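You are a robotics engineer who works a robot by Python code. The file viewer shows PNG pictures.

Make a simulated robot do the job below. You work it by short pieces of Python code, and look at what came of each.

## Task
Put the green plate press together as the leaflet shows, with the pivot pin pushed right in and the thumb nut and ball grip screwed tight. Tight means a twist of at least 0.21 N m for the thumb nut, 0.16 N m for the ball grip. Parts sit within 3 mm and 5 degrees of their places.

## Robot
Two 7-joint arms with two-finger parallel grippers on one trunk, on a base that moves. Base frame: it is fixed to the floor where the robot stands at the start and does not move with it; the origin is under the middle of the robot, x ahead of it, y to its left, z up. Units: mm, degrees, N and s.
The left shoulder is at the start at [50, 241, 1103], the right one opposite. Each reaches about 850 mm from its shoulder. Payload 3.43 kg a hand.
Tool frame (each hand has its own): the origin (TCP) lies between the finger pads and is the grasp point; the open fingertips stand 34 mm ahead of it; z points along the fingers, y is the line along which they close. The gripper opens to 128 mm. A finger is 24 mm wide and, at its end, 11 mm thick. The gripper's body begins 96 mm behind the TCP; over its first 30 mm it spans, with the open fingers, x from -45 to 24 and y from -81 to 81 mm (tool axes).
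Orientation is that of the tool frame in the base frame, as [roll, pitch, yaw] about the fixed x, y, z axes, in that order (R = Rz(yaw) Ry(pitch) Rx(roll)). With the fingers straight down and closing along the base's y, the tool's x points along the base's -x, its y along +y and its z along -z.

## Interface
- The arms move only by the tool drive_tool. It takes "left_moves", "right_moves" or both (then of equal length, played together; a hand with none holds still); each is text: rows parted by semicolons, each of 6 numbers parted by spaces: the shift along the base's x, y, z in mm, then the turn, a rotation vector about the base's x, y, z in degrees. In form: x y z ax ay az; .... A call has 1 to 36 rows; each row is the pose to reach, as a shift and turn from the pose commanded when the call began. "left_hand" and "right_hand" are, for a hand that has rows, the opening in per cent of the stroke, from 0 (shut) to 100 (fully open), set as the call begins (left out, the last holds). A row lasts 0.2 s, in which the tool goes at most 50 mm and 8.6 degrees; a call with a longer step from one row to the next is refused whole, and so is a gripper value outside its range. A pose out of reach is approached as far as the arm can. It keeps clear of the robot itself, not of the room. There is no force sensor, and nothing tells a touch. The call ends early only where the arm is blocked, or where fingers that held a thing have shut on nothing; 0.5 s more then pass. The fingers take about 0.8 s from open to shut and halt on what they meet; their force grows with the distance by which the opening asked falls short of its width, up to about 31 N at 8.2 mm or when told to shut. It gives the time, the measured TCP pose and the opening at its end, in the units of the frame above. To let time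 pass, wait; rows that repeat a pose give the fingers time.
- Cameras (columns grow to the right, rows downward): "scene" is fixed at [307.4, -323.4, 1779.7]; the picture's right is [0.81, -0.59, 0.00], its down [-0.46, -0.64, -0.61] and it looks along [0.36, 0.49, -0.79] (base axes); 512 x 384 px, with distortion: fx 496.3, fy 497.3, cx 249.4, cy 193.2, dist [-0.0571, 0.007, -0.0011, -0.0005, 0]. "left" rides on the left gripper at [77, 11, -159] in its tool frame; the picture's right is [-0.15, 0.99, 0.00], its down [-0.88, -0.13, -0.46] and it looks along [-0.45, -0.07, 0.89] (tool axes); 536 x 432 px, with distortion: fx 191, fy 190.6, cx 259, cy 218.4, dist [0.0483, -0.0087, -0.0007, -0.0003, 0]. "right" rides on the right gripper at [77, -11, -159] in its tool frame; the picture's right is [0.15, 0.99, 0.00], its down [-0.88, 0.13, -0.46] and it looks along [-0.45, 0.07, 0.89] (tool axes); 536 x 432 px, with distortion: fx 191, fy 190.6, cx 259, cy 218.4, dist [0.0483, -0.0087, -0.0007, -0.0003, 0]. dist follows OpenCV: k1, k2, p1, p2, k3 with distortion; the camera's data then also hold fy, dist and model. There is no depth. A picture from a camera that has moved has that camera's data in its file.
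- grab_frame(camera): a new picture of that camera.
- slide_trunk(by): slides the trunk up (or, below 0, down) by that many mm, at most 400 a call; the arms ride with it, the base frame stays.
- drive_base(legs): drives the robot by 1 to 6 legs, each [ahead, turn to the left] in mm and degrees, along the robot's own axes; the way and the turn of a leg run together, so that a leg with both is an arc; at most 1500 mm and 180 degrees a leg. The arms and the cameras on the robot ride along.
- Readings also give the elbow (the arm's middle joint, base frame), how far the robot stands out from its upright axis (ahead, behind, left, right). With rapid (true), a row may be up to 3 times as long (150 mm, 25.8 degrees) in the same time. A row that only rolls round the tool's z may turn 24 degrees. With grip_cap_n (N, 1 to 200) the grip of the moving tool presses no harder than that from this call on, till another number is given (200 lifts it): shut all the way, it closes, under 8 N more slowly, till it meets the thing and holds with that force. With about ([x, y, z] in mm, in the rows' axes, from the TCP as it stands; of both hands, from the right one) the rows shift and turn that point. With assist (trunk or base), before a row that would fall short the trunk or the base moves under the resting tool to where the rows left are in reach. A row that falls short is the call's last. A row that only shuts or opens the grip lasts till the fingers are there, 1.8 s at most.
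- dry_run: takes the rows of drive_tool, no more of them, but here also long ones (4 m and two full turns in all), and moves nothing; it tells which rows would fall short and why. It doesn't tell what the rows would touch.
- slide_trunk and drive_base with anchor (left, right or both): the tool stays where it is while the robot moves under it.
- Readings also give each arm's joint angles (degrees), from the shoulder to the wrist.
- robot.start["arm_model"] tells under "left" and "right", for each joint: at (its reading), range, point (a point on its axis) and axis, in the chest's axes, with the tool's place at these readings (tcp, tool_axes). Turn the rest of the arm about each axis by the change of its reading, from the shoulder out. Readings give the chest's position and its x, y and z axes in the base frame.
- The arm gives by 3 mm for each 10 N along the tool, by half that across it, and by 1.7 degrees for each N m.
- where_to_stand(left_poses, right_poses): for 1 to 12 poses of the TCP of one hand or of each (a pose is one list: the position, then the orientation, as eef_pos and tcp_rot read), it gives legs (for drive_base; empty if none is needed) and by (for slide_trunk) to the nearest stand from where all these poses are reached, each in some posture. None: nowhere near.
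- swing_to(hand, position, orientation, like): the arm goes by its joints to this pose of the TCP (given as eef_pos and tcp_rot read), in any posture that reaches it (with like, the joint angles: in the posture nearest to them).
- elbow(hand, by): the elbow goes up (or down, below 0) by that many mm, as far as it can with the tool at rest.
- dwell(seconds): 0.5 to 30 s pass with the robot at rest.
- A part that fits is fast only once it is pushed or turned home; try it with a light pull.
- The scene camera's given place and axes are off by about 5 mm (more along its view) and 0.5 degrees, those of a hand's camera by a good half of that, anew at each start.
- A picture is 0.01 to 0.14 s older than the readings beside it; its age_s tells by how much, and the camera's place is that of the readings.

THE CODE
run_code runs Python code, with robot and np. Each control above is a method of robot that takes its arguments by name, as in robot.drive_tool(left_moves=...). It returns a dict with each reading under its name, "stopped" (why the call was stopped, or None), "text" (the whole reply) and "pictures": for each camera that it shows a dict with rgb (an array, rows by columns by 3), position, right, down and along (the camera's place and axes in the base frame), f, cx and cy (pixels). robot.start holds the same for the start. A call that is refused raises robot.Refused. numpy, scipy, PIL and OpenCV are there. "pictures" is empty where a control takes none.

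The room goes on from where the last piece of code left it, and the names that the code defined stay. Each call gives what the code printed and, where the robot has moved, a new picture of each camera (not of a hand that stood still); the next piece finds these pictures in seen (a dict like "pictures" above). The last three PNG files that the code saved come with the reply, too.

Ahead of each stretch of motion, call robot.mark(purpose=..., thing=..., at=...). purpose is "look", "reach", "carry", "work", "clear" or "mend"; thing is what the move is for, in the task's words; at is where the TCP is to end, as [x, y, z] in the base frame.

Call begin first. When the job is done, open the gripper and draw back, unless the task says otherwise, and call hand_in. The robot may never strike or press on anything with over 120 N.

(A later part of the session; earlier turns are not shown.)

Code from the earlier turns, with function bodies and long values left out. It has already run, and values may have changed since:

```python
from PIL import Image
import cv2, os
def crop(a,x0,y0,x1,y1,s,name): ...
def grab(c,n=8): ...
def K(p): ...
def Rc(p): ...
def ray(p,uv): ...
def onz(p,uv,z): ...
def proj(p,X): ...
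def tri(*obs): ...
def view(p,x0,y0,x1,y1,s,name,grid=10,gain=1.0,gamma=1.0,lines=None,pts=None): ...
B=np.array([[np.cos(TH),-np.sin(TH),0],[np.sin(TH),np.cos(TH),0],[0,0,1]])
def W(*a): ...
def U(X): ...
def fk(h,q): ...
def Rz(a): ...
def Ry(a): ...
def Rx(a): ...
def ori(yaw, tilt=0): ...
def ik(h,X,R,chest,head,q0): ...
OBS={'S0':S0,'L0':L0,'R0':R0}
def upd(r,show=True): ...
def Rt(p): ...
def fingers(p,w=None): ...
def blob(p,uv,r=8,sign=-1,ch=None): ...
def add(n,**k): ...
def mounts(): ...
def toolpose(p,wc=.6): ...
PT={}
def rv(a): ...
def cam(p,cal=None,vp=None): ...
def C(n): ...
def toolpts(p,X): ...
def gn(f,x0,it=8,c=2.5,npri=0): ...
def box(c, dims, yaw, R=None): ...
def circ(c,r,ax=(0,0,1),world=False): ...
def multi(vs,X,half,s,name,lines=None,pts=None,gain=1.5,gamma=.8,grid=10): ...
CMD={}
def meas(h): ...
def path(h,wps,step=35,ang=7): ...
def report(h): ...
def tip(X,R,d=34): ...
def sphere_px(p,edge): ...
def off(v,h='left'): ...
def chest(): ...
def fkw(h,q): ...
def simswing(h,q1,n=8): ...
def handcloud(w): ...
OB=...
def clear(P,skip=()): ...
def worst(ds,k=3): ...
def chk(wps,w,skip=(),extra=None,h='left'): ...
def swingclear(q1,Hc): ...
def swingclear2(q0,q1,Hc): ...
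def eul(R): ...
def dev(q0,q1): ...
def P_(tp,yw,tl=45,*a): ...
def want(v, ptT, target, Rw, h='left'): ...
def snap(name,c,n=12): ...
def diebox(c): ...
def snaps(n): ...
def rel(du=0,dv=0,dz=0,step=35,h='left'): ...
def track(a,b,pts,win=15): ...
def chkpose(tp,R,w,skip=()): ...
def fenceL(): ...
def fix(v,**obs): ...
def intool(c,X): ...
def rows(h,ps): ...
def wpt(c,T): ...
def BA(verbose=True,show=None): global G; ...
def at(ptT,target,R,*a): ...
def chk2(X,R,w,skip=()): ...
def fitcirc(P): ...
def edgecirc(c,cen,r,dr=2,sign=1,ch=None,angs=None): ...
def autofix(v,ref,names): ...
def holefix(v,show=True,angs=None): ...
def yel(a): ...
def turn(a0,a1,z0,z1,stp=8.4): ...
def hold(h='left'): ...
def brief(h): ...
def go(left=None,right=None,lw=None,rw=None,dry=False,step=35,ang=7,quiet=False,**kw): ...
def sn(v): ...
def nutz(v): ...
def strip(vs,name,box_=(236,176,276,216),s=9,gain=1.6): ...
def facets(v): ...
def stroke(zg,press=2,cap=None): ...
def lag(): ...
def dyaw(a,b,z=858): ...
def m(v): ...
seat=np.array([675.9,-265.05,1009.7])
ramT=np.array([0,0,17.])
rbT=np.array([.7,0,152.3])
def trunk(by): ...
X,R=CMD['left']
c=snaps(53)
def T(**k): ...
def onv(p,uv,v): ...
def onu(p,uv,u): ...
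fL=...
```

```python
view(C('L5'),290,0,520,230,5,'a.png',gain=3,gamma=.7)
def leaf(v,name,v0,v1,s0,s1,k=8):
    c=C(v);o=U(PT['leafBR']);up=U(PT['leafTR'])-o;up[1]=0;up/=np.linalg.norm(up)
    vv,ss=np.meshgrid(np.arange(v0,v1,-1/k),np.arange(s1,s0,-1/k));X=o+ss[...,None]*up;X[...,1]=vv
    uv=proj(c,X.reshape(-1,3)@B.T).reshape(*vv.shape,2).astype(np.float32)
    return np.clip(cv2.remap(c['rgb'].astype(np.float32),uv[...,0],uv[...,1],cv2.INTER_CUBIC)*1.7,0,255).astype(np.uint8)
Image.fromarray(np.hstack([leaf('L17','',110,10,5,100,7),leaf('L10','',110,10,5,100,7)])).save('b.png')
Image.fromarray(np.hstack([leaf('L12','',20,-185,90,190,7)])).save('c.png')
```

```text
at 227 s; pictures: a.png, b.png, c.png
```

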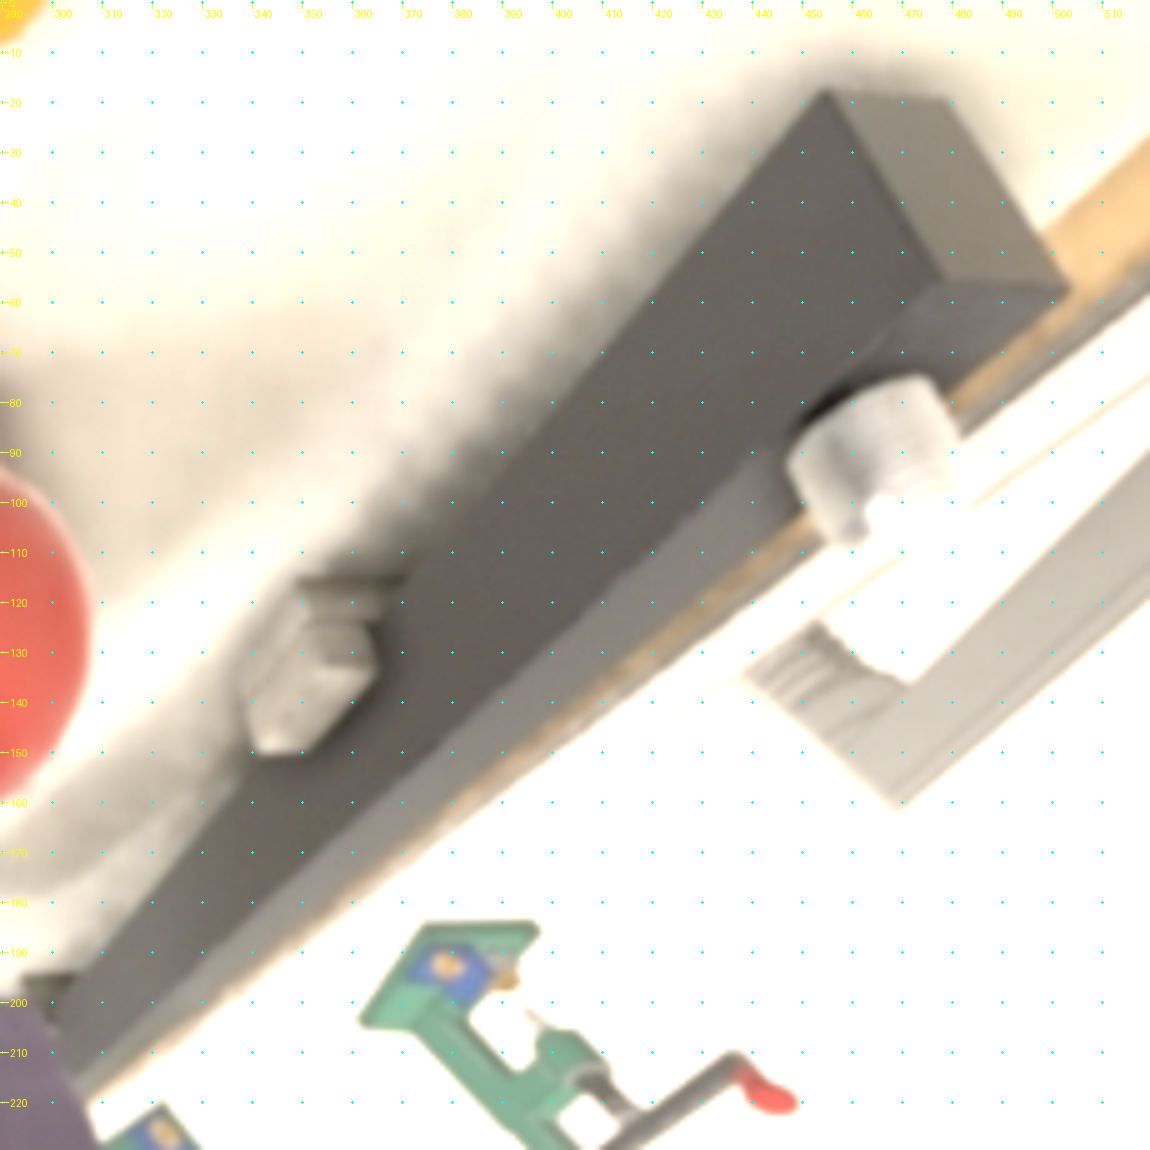

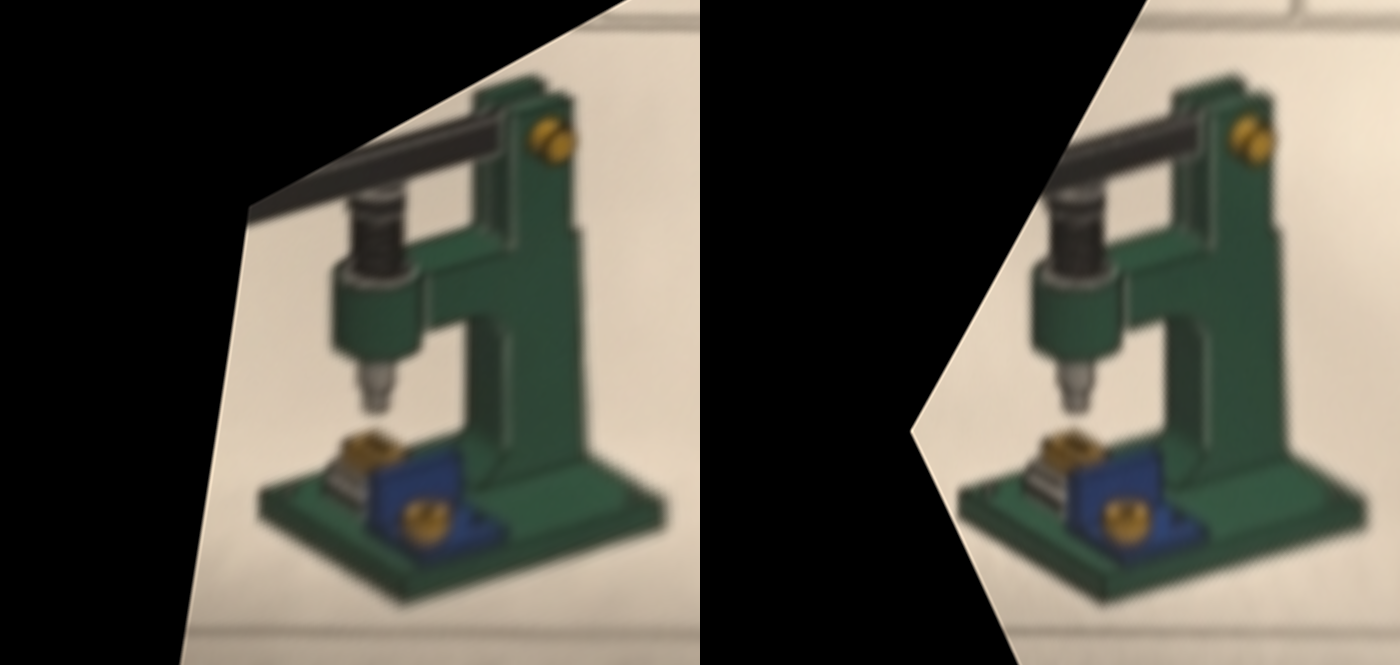

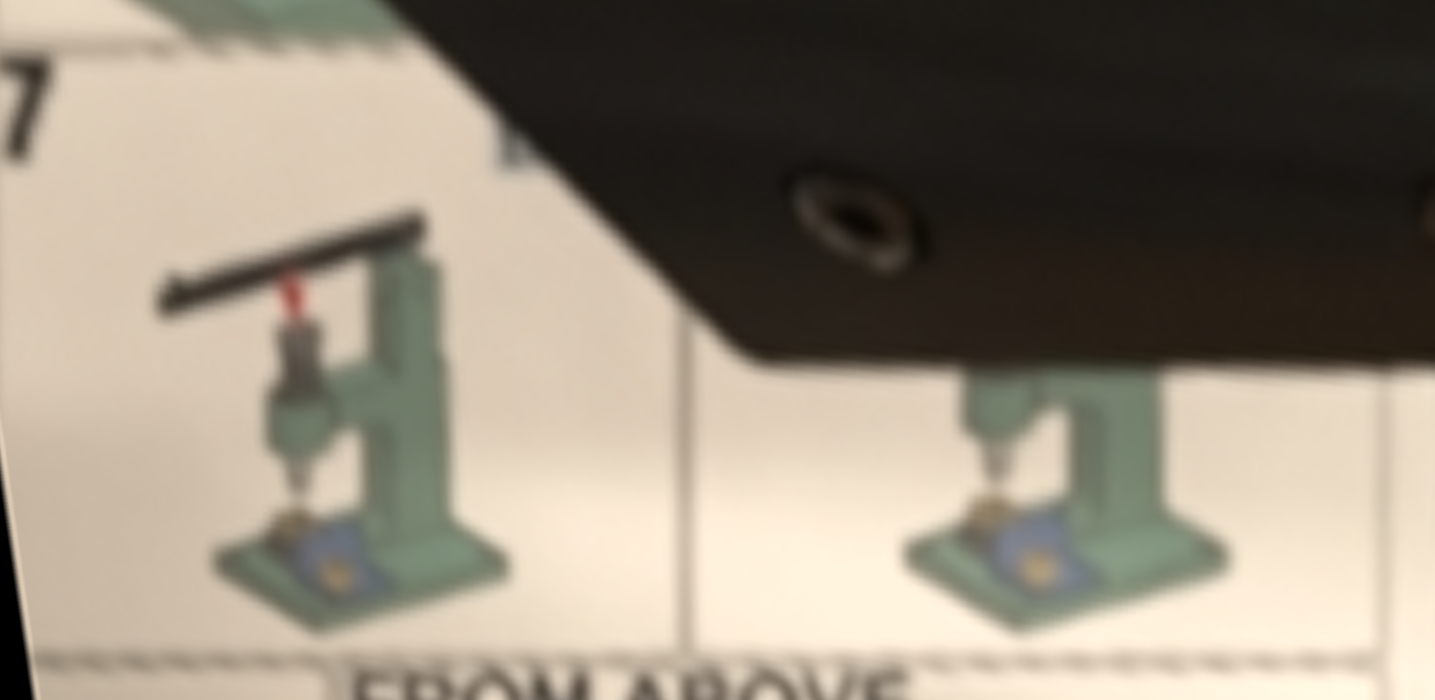

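```python
OB['spring']=('c',(675.9,-265),17,1009,1062)
Rl=ori(-90,28);ltip=np.array([606.8,68,875.5])
robot.mark(purpose='clear',thing='ram',at=rel(0,0,40)[0].round(1).tolist())
go(left=[rel(0,0,2.5)],lw=46,quiet=True)
go(left=[rel(0,0,36,20)],quiet=True);c=snaps(54)
wp=[P_((620,-130,1070),-30,10),P_((600,20,980),-80,26),P_((606.8,72,915),-90,28,22)];chk(wp,46);r=go(left=wp+[P_(ltip,-90,28)],dry=True,ang=8)
if 'every row' in r['text']:
    robot.mark(purpose='reach',thing='lever',at=tip(ltip,Rl).round(1).tolist())
    go(left=wp,lw=30,ang=8);c=snaps(55)
    levL=box((606.8,71.8,889.7),(12,244.6,22),0)
    view(c,190,20,350,270,5,'a.png',lines=levL,gain=1.8,gamma=.8)
    multi(['L54','R55','S55'],seat+[0,0,35],30,9,'b.png',gain=1.8,lines=circ(seat+[0,0,52],16.5))
```

```text
err [0.6 0.3 0. ] rot [-0.15 -0.16  0.1 ] w 46.4 j7 82.7 t 228.0
  err [ 0.9  2.4 -0.1] rot [-0.15 -0.16  0.1 ] w 46.4 j7 81.3 t 228.8
L54 true-cmd [0.74 1.03 1.04] [-0.12 -0.22  0.08]
clearance [('lever', 11.3), ('spring', 16.0), ('bench', 52.5), ('leaflet', 55.2)]
20 rows: every row is in reach
left at [607.   89.4 945.7] err [0.2 1.5 0.7] rot err [-0.4   0.18 -0.09] w 30.6 q [84.9, 77.0, -94.8, 94.5, 116.1, -72.5, -77.1] elbow [ 322.  283. 1203.] chest [241.5, -179.8, 1213.0] t 232.9
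L55 true-cmd [0.64 0.9  0.23] [-0.37  0.19 -0.11]
at 233 s; pictures: scene, left, a.png, b.png
```

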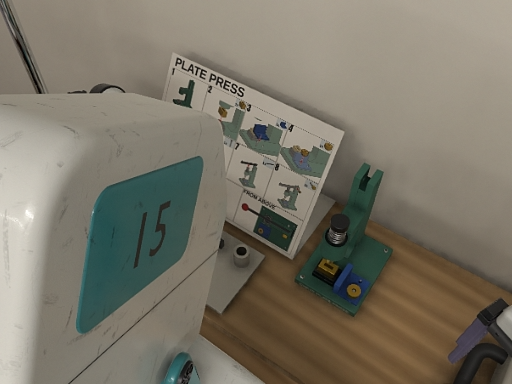

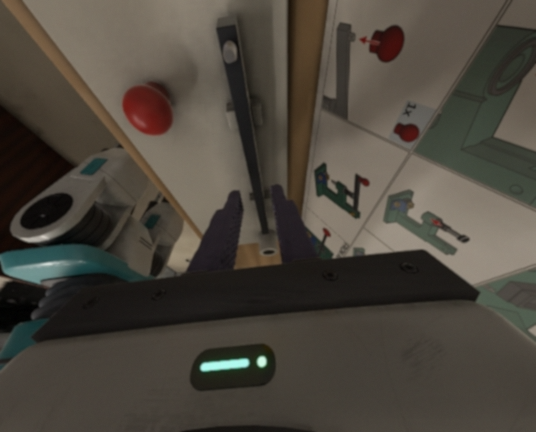

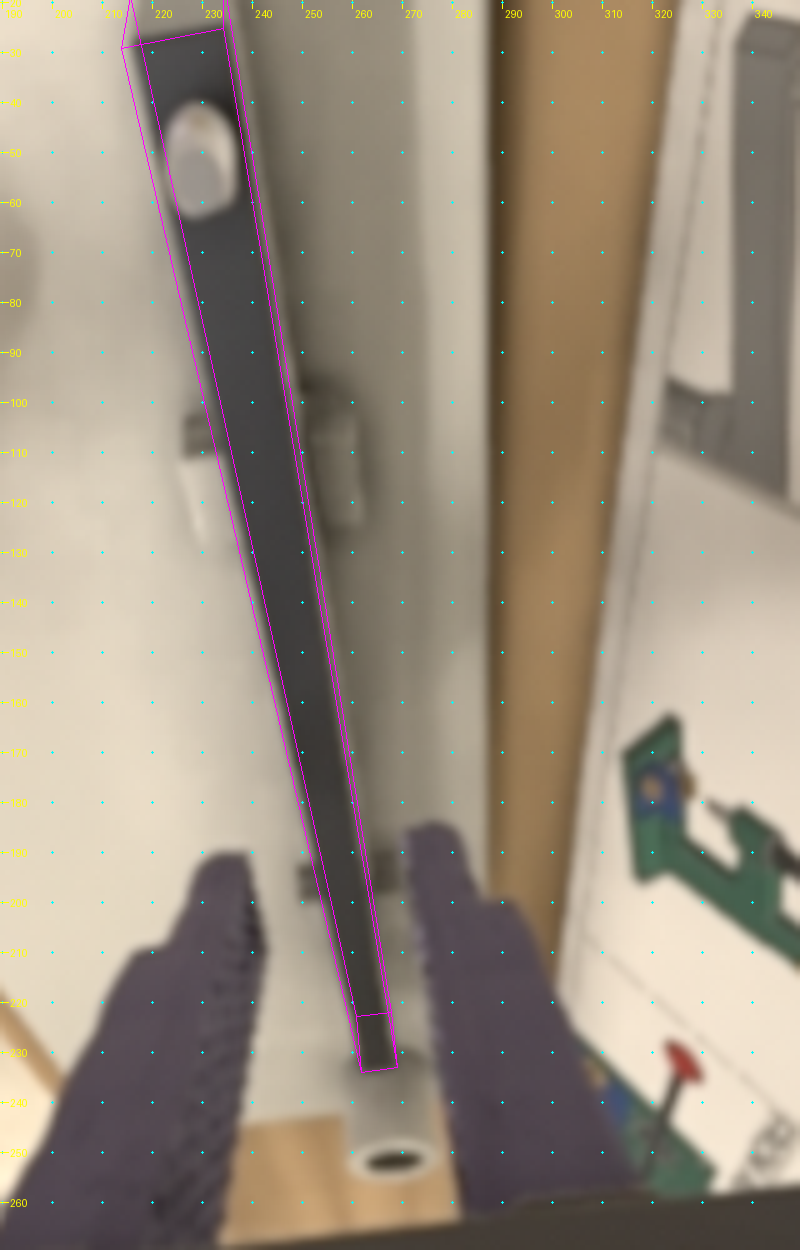

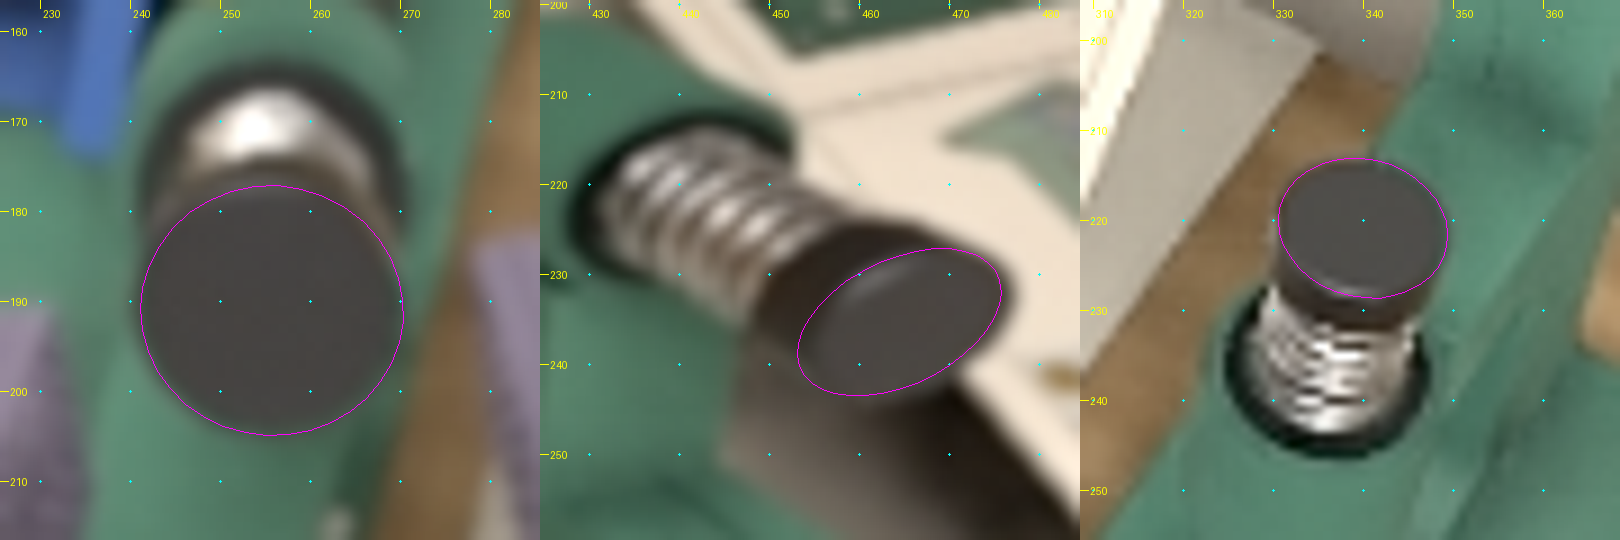

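```python
X,R=want('L55',(0,0,33),(607.3,68,876),Rl)
go(left=[(X+[0,0,8],R,20),(X,R,8)])
snap('L56','left')
go(left=[(X,R)],lw=0)
snap('L57','left');off('L57');c=C('L57')
levL=box((607.3,71.8,889.7),(11,244.6,22),0)
view(c,200,30,290,130,10,'a.png',lines=levL,gain=1.8,gamma=.8)
view(c,225,170,305,270,10,'b.png',lines=levL,gain=1.8,gamma=.8)
```

```text
left at [608.2  83.9 904.1] err [ 1.5  1.3 -0.8] rot err [-0.37  0.02 -0.22] w 30.6 q [83.8, 75.2, -100.7, 93.6, 116.0, -65.6, -79.5] elbow [ 332.  278. 1197.] chest [241.7, -179.6, 1212.5] t 233.8
left at [608.1  83.6 904. ] err [ 1.4  1.  -0.9] rot err [ 0.03  0.28 -0.16] w 11.8 q [84.0, 74.9, -100.7, 93.6, 115.6, -65.9, -78.9] elbow [ 333.  279. 1196.] chest [241.7, -179.7, 1212.5] t 234.5
L57 true-cmd [ 1.01  1.52 -0.92] [ 0.06  0.32 -0.22]
at 235 s; pictures: scene, left, a.png, b.png
```

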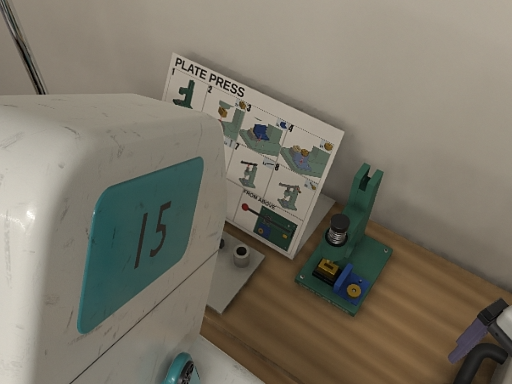

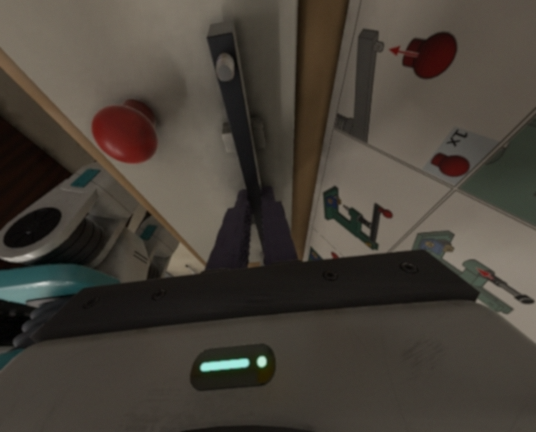

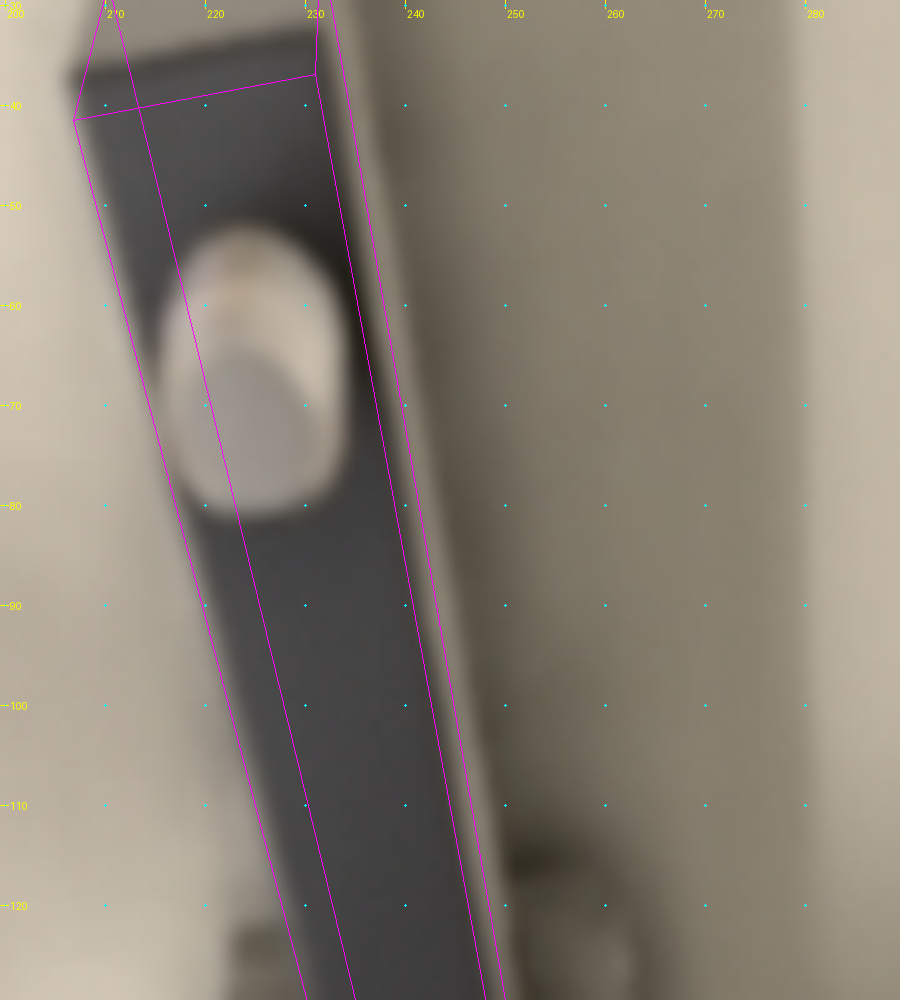

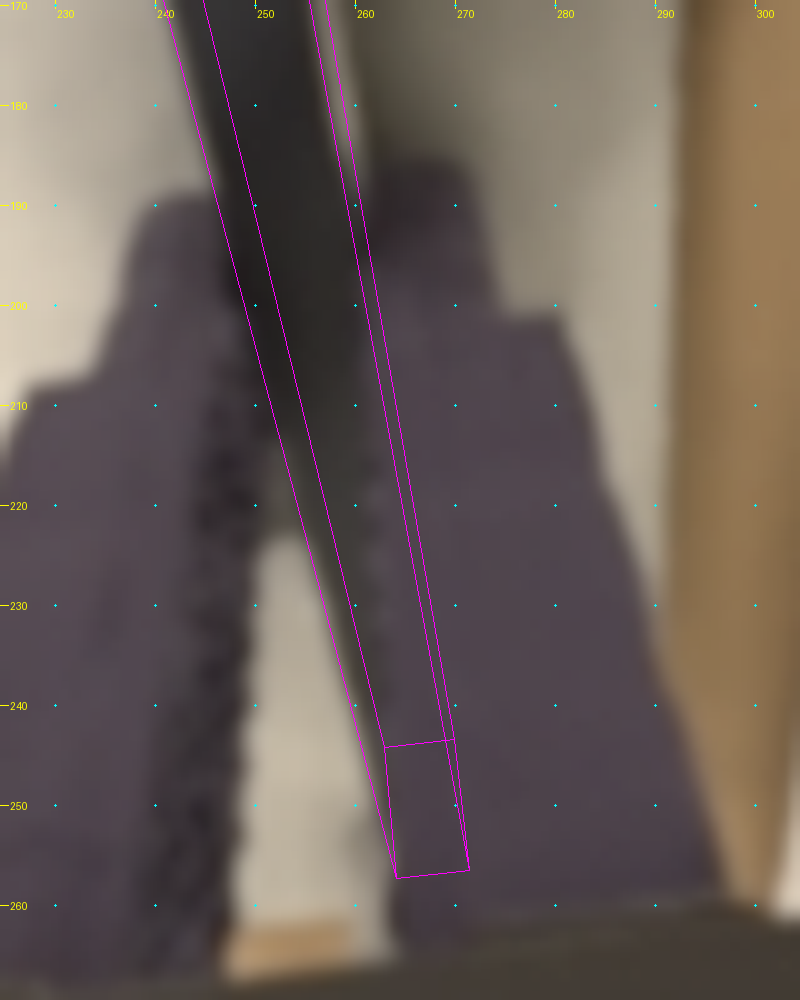

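```python
ne=(onz(c,(206.2,36.7),889.7)+onz(c,(231,32.3),889.7))/2;print(U(ne),intool(c,ne))
# lever frame in the tool: x toward the hole end, z up, y across (along the closing line)
ez=c['Rt'].T@[0,0,1.];ez[1]=0;ez/=np.linalg.norm(ez);ey=np.array([0,1.,0]);ex=np.cross(ey,ez);LR=np.array([ex,ey,ez]).T
neT=intool(c,ne);neT[1]=0;lhT=neT+229*ex-10.7*ez;print(lhT,U(c['Rt']@ex))
Rlp=B@LR.T
lcl=np.array([lhT+LR@[x,y,z] for x in np.linspace(-229,15.5,25) for y in(-6,6) for z in(-11,11)])
piv_=np.array([776,-265.1,1075.5]);OB['lever']=('b',(590,5,850),(624,148,880))
wp=[rel(0,0,30,15),P_((595,30,975),-85,28),P_((580,-120,1090),-48,28),P_((620,-250,1125),-6,28),at(lhT,piv_+[-5,0,42],Rlp,22),at(lhT,piv_+[0,0,33],Rlp,8)]
chk(wp,12,skip=('lever',),extra=lcl);r=go(left=wp+[at(lhT,piv_,Rlp)],dry=True)
def leverL(c): return box(wpt(c,lhT+LR@[-106.8,0,10.7]),(244.6,11.5,22),0,R=c['Rt']@LR)+circ(c['tcp']+c['Rt']@(lhT-[0,5.8,0]),4,c['Rt'][:,1],True)
fL=box((776,-265.1,1092.3),(40,38.5,0),0)+box((776,-265.1,1092.3),(40,13.5,0),0)+circ((776,-284.3,1075.5),4,(0,1,0))
if 'every row' in r['text']:
    robot.mark(purpose='carry',thing='lever',at=at(lhT,piv_,Rlp)[0].round(1).tolist())
    go(left=wp,step=32);c=snaps(58);print(wpt(c,lhT),wpt(c,neT),track(L57,L58,[(206,37),(231,32),(224,72)]))
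    multi(['R58','S58'],piv_+[-15,0,28],30,13,'a.png',lines=leverL(c)+fL,gain=2.2,gamma=.7)
    multi(['R58','S58'],piv_+[-15,0,28],30,13,'b.png',gain=2.2,gamma=.7)
```

```text
[607.62 195.57 889.7 ] [105.41  -0.24 -38.93]
[-92.63   0.    76.56] [-0. -1. -0.]
clearance [('col', 3.5), ('bench', 16.8), ('ram', 27.0), ('pin', 34.3)]
23 rows: every row is in reach
left at [ 659.5 -265.3 1133.3] err [ 1.  -0.2 -0.2] rot err [-0.09  0.17  0.15] w 11.8 q [117.0, 13.7, -96.4, 97.7, 88.6, -84.4, 85.9] elbow [ 503.   36. 1349.] chest [242.0, -179.7, 1212.1] t 239.7
L58 true-cmd [ 0.76  0.7  -0.11] [-0.13  0.12  0.12]
[ 776.7  -264.22 1108.15] [ 547.73 -264.66 1119.32] [[ -2.83  -0.82]
 [-20.41   4.87]
 [ -0.41  -4.62]]
at 240 s; pictures: scene, left, a.png, b.png
```

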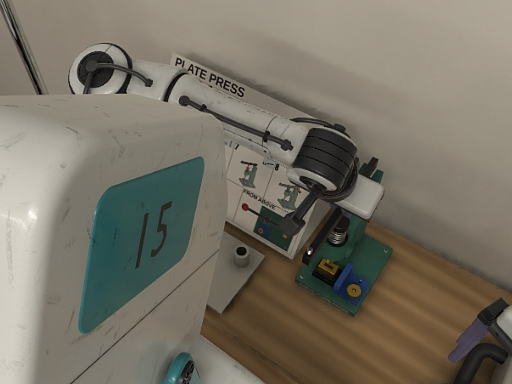

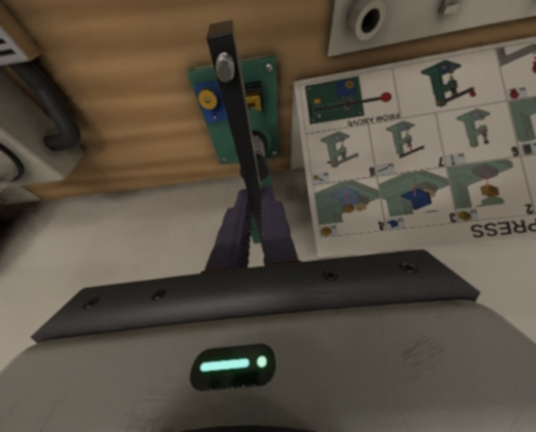

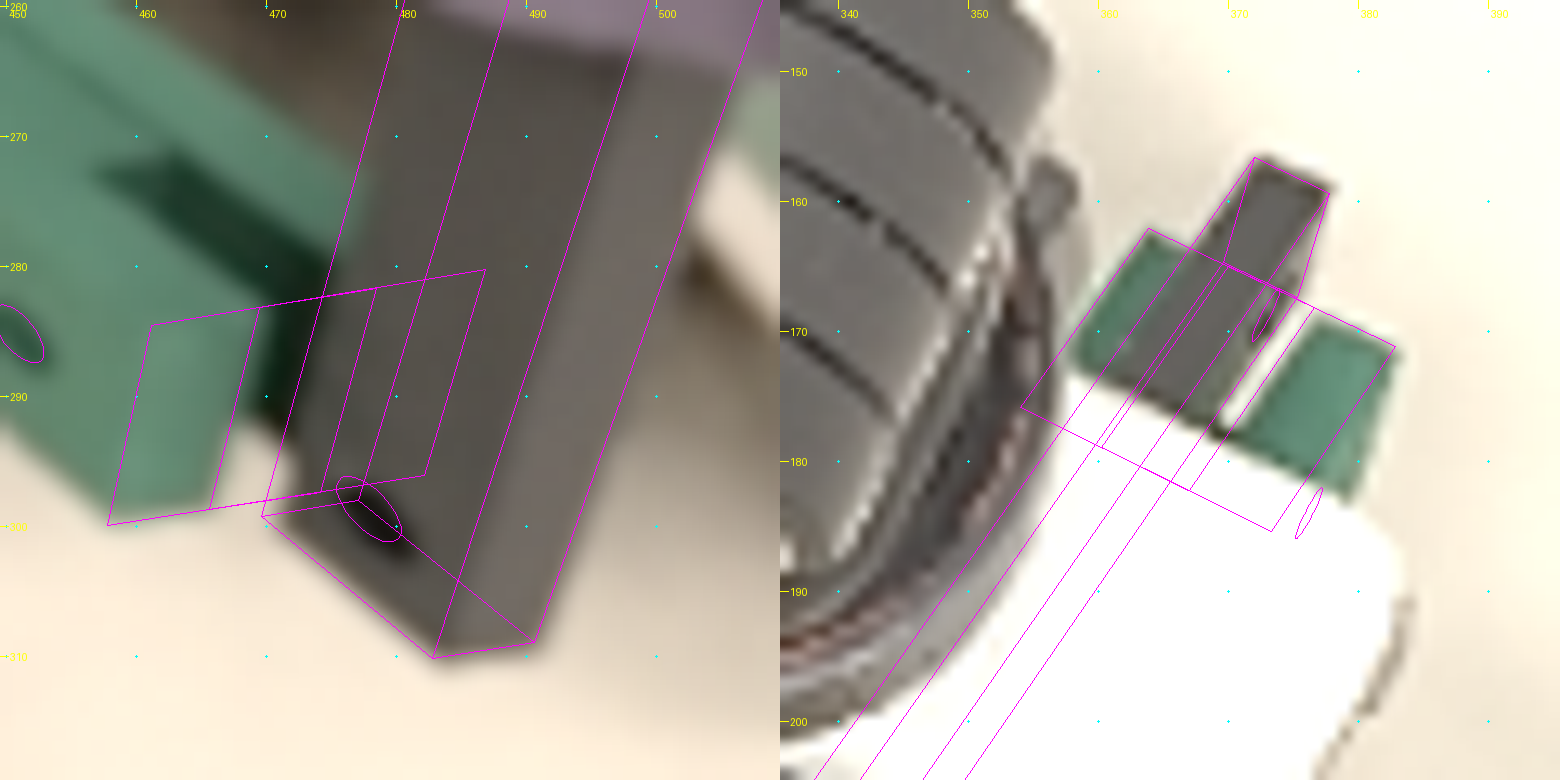

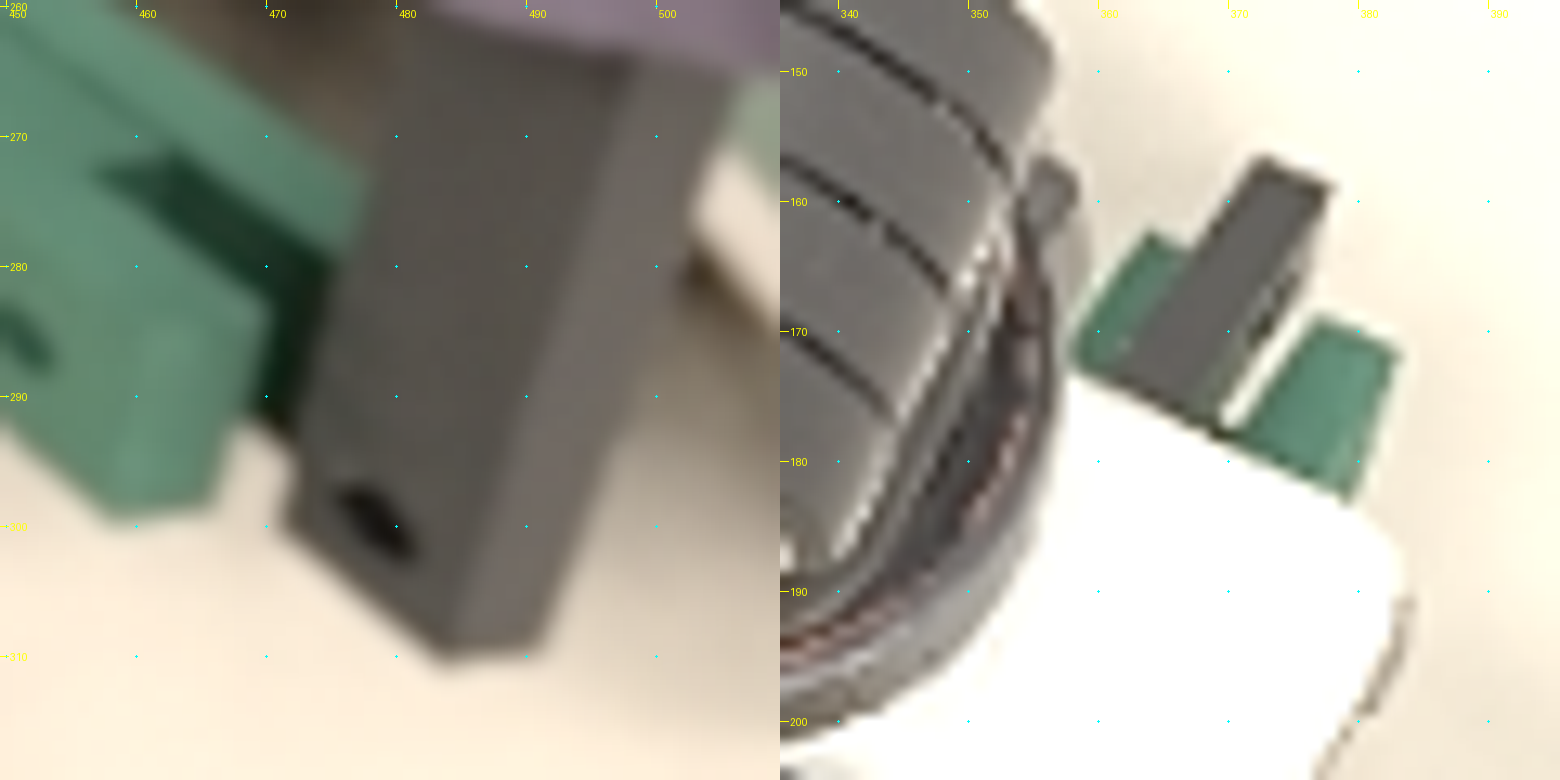

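```python
X,R=want('L58',lhT,(776,-265.25,1106),Rlp)
go(left=[(X,R),(X-[0,0,9],R,3)])
c=snaps(59);print(wpt(c,lhT),wpt(c,neT))
def levtilt(v): return blob(OBS[v],(224,70),16,1)
print(levtilt('L58'),levtilt('L59'))
multi(['R59','S59'],piv_+[-5,0,18],26,14,'a.png',lines=leverL(c)+fL,gain=2.2,gamma=.7)
strip(['L57','L58','L59'],'b.png',(195,15,245,90),7)
```

```text
left at [ 658.4 -265.5 1121.5] err [ 0.7  0.5 -0.6] rot err [ 0.05 -0.11  0.21] w 11.8 q [116.1, 13.4, -97.2, 98.7, 87.1, -83.8, 87.3] elbow [ 499.   31. 1343.] chest [242.0, -179.6, 1212.1] t 240.9
L59 true-cmd [ 1.48 -0.21 -0.77] [ 0.05 -0.09  0.11]
[ 776.82 -266.1  1096.75] [ 547.78 -266.1  1106.65]
(np.float64(222.14), np.float64(57.06)) (np.float64(222.38), np.float64(57.21))
at 241 s; pictures: scene, left, a.png, b.png
```

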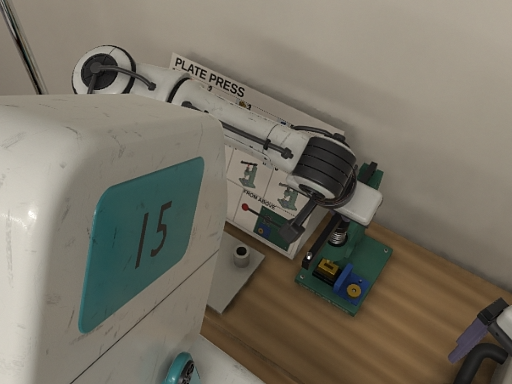

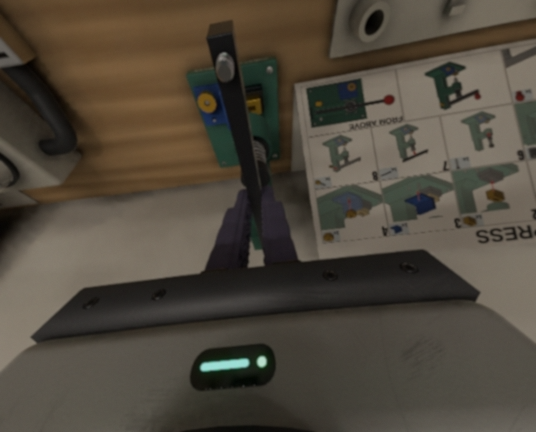

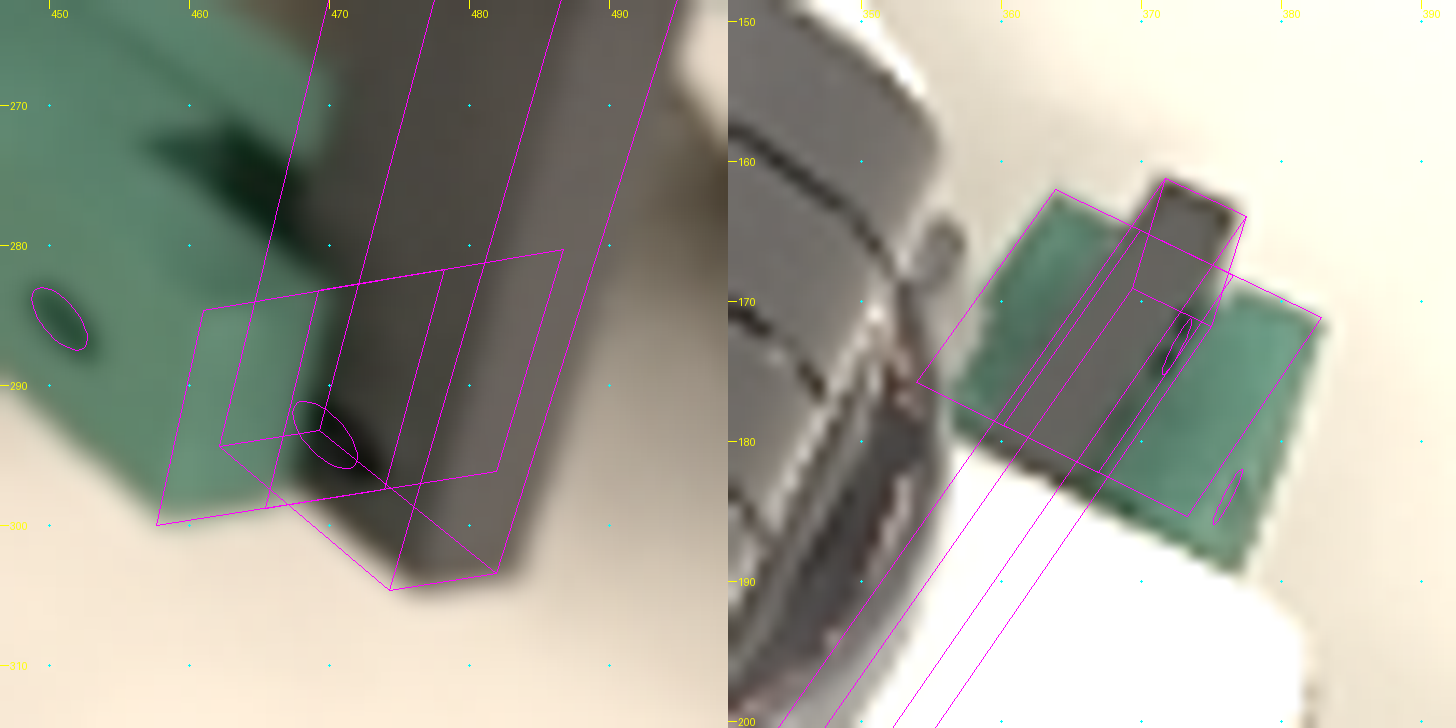

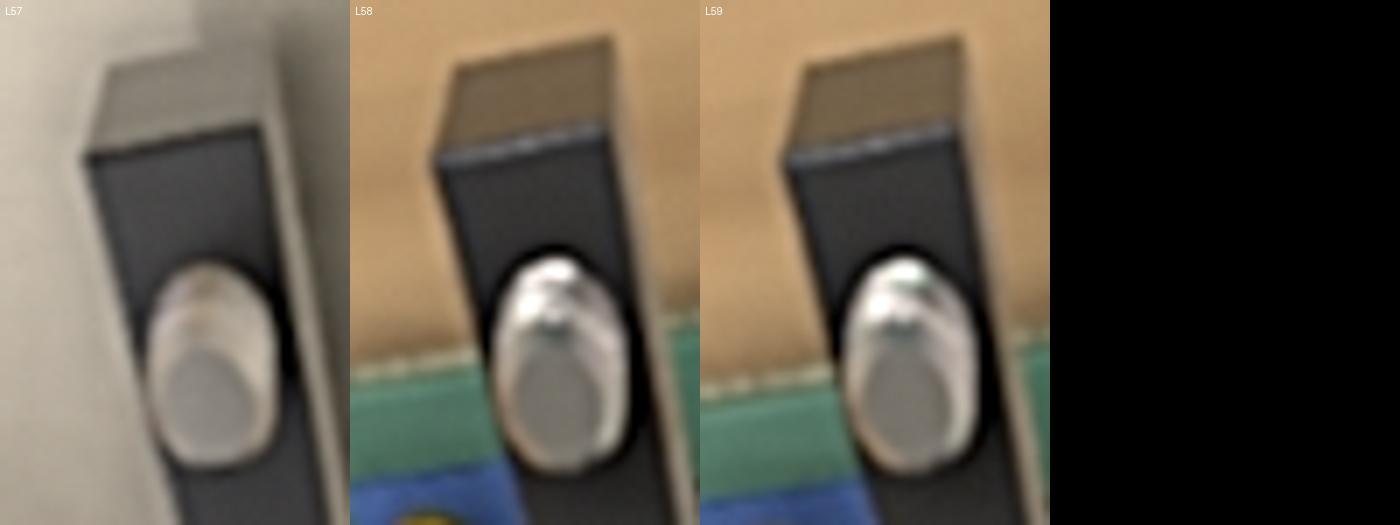

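```python
hR=blob(R59,(451.3,285.8),5);hl58=blob(R58,(478.5,299.8),5.5);print(hR,hl58,blob(R58,(451.3,285.8),5))
print('fork hole',onv(C('R58'),hR,-284.6),'lever hole 58',onv(C('R58'),hl58,-270.3),wpt(C('L58'),lhT))
go(left=[rel(-.3,0,-17.5,4.5)])
c=snaps(60);print(wpt(c,lhT),wpt(c,neT),levtilt('L60'))
tgt=box(piv_+[-106.8,0,14.7],(244.6,11.5,22),0)
multi(['R60','S60'],piv_+[0,0,12],22,16,'a.png',lines=tgt+fL,gain=2.2,gamma=.7)
multi(['R60','S60'],piv_+[0,0,12],22,16,'b.png',gain=2.2,gamma=.7)
multi(['R60'],(690,-265,1070),50,9,'c.png',gain=2.6,gamma=.7)
```

```text
(np.float64(451.09), np.float64(285.55)) (np.float64(478.45), np.float64(299.63)) (np.float64(451.1), np.float64(285.53))
fork hole [ 776.03 -284.6  1076.3 ] lever hole 58 [ 777.33 -270.3  1109.57] [ 776.7  -264.22 1108.15]
left at [ 657.6 -266.  1104.9] err [ 0.2 -0.1  0.3] rot err [ 0.05 -0.11  0.21] w 11.8 q [114.5, 13.4, -98.3, 99.8, 85.3, -82.7, 88.8] elbow [ 505.   29. 1341.] chest [242.0, -179.6, 1212.1] t 242.3
L60 true-cmd [0.94 0.38 0.04] [ 0.02 -0.05  0.2 ]
[ 775.95 -265.34 1079.99] [ 546.92 -265.68 1090.03] (np.float64(221.89), np.float64(57.1))
at 242 s; pictures: scene, left, a.png, b.png, c.png
```

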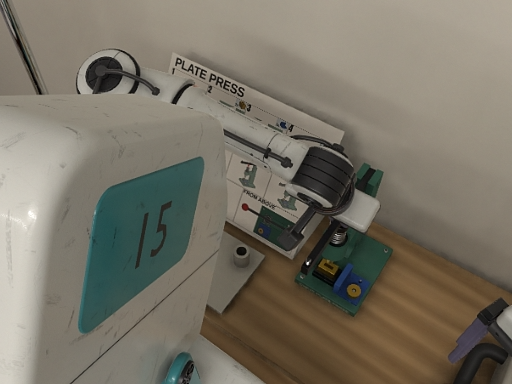

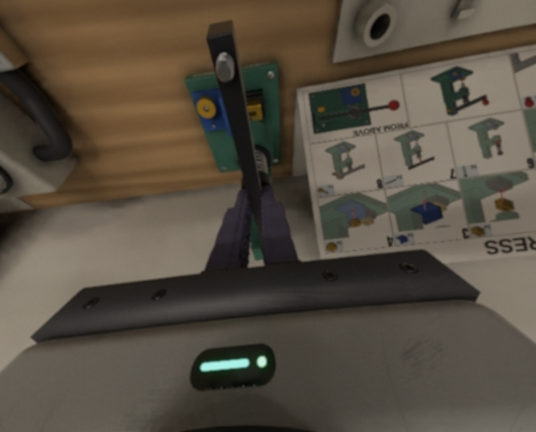

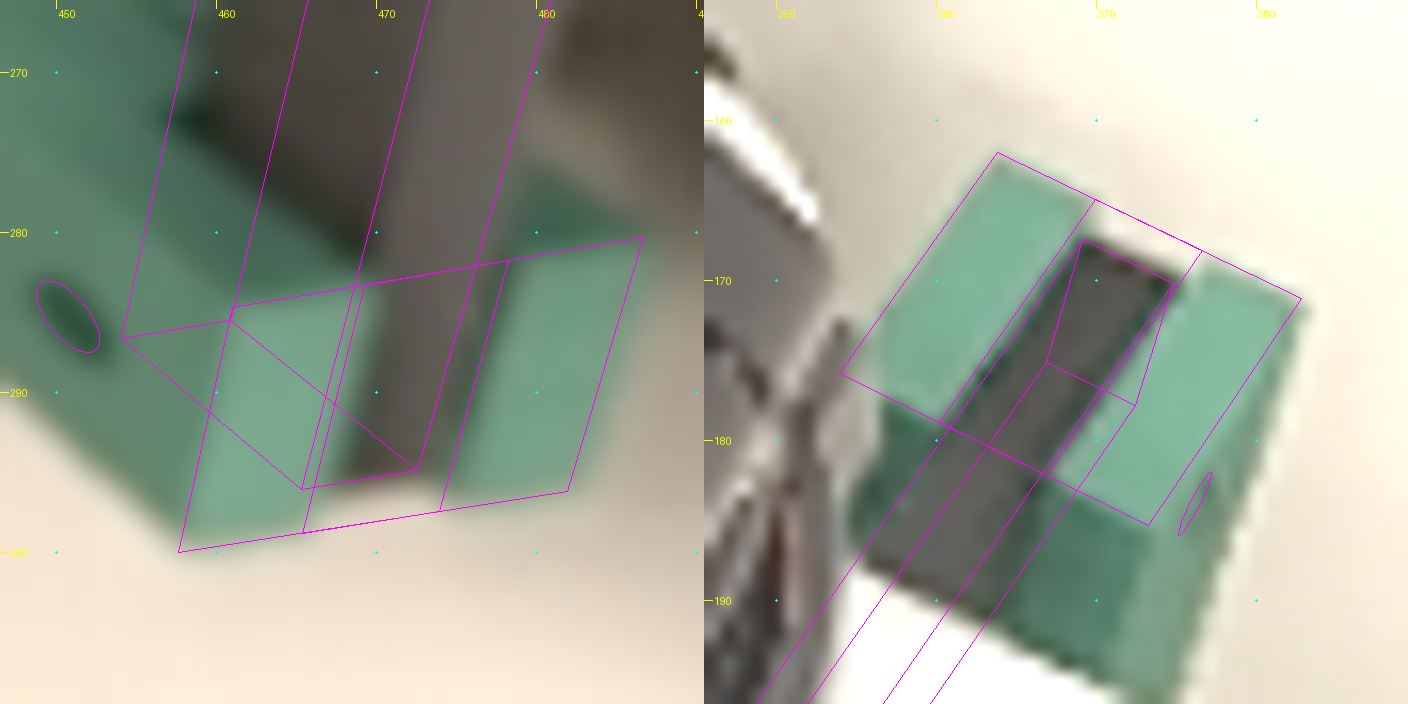

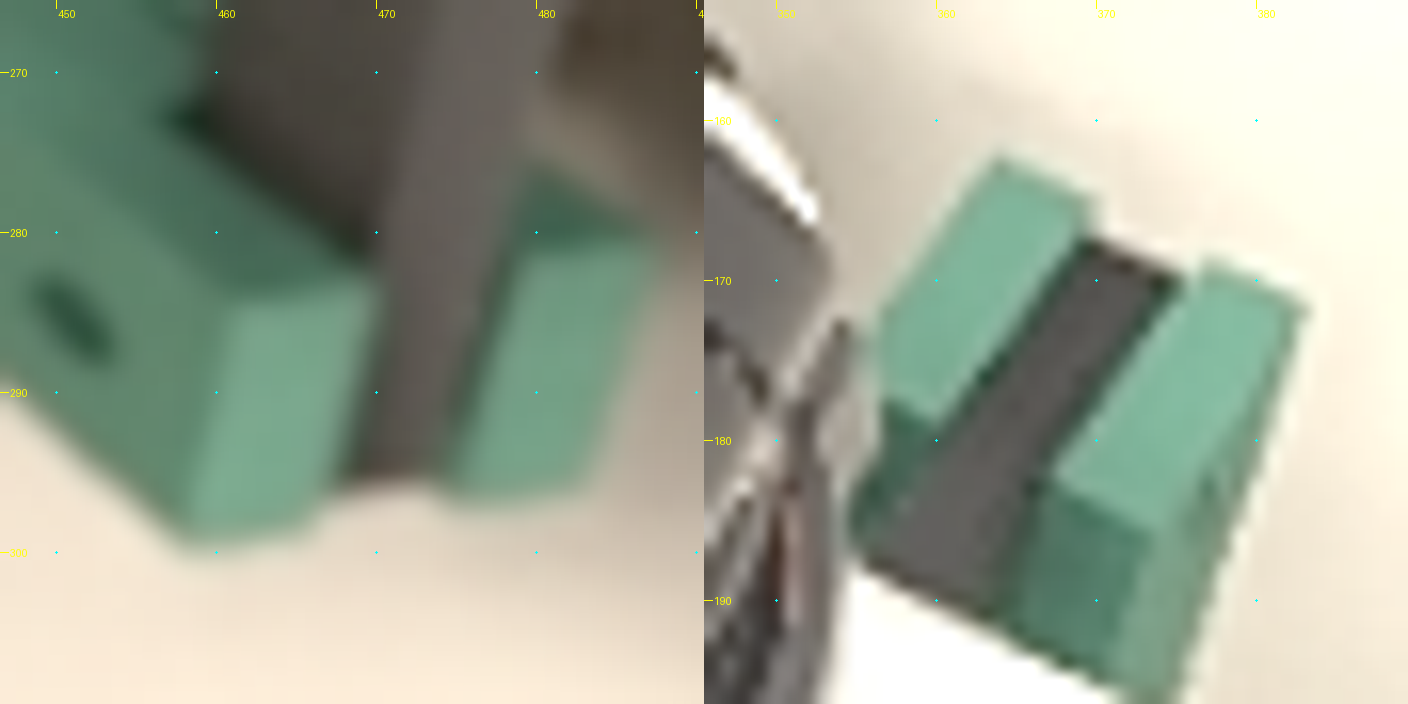

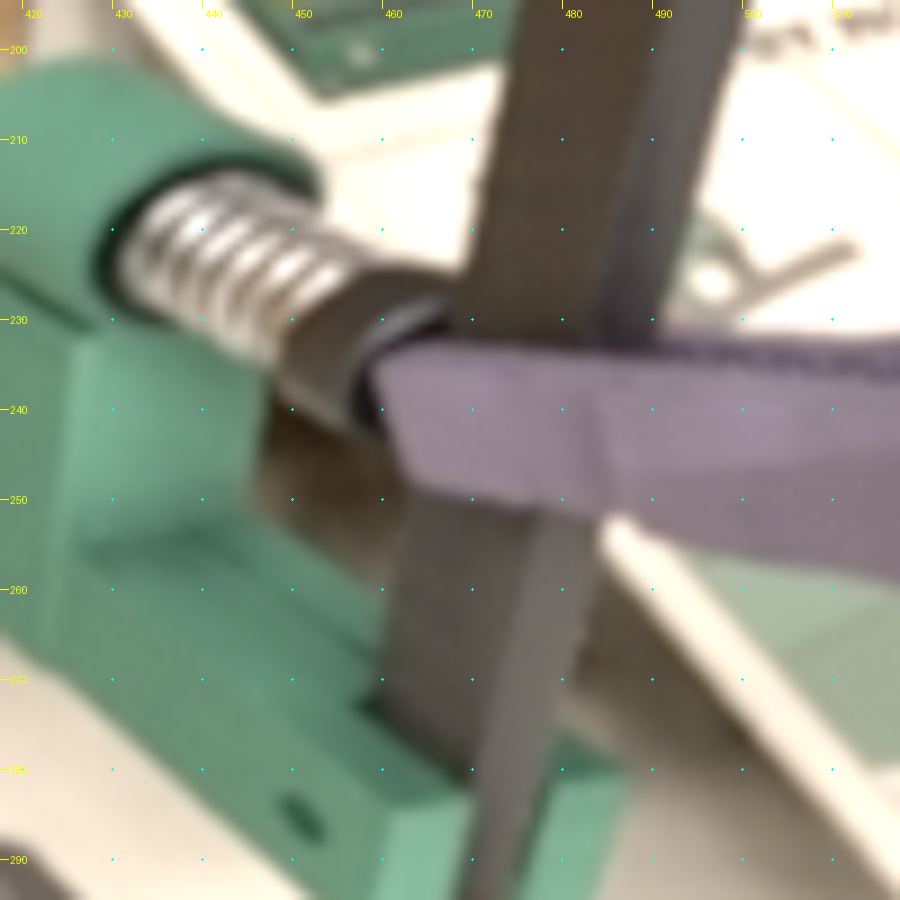

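```python
X,R=CMD['left']
go(left=[(X+W(-.4,0,-2),R),(X+W(-.4,0,-6.3),R,1.6)])
c=snaps(61);print(wpt(c,lhT),wpt(c,neT),levtilt('L61'))
tgt=box(piv_+[-106.8,0,11],(244.6,11.5,22),0)
multi(['R61','S61'],piv_+[0,0,12],22,16,'a.png',lines=tgt+fL,gain=2.2,gamma=.7)
multi(['R61'],(690,-265,1070),50,9,'c.png',gain=2.6,gamma=.7)
strip(['L59','L60','L61'],'b.png',(195,15,245,90),7)
```

```text
left at [ 657.8 -264.5 1099.7] err [0.8 1.4 1.4] rot err [-0.04 -0.21  0.16] w 11.8 q [114.1, 13.5, -98.6, 100.3, 84.5, -82.4, 89.3] elbow [ 508.   30. 1335.] chest [241.7, -179.6, 1212.2] t 243.2
L61 true-cmd [0.46 1.08 1.18] [-0.09 -0.17  0.16]
[ 775.13 -264.76 1075.07] [ 546.08 -264.93 1084.63] (np.float64(221.82), np.float64(57.16))
at 243 s; pictures: scene, left, a.png, c.png, b.png
```

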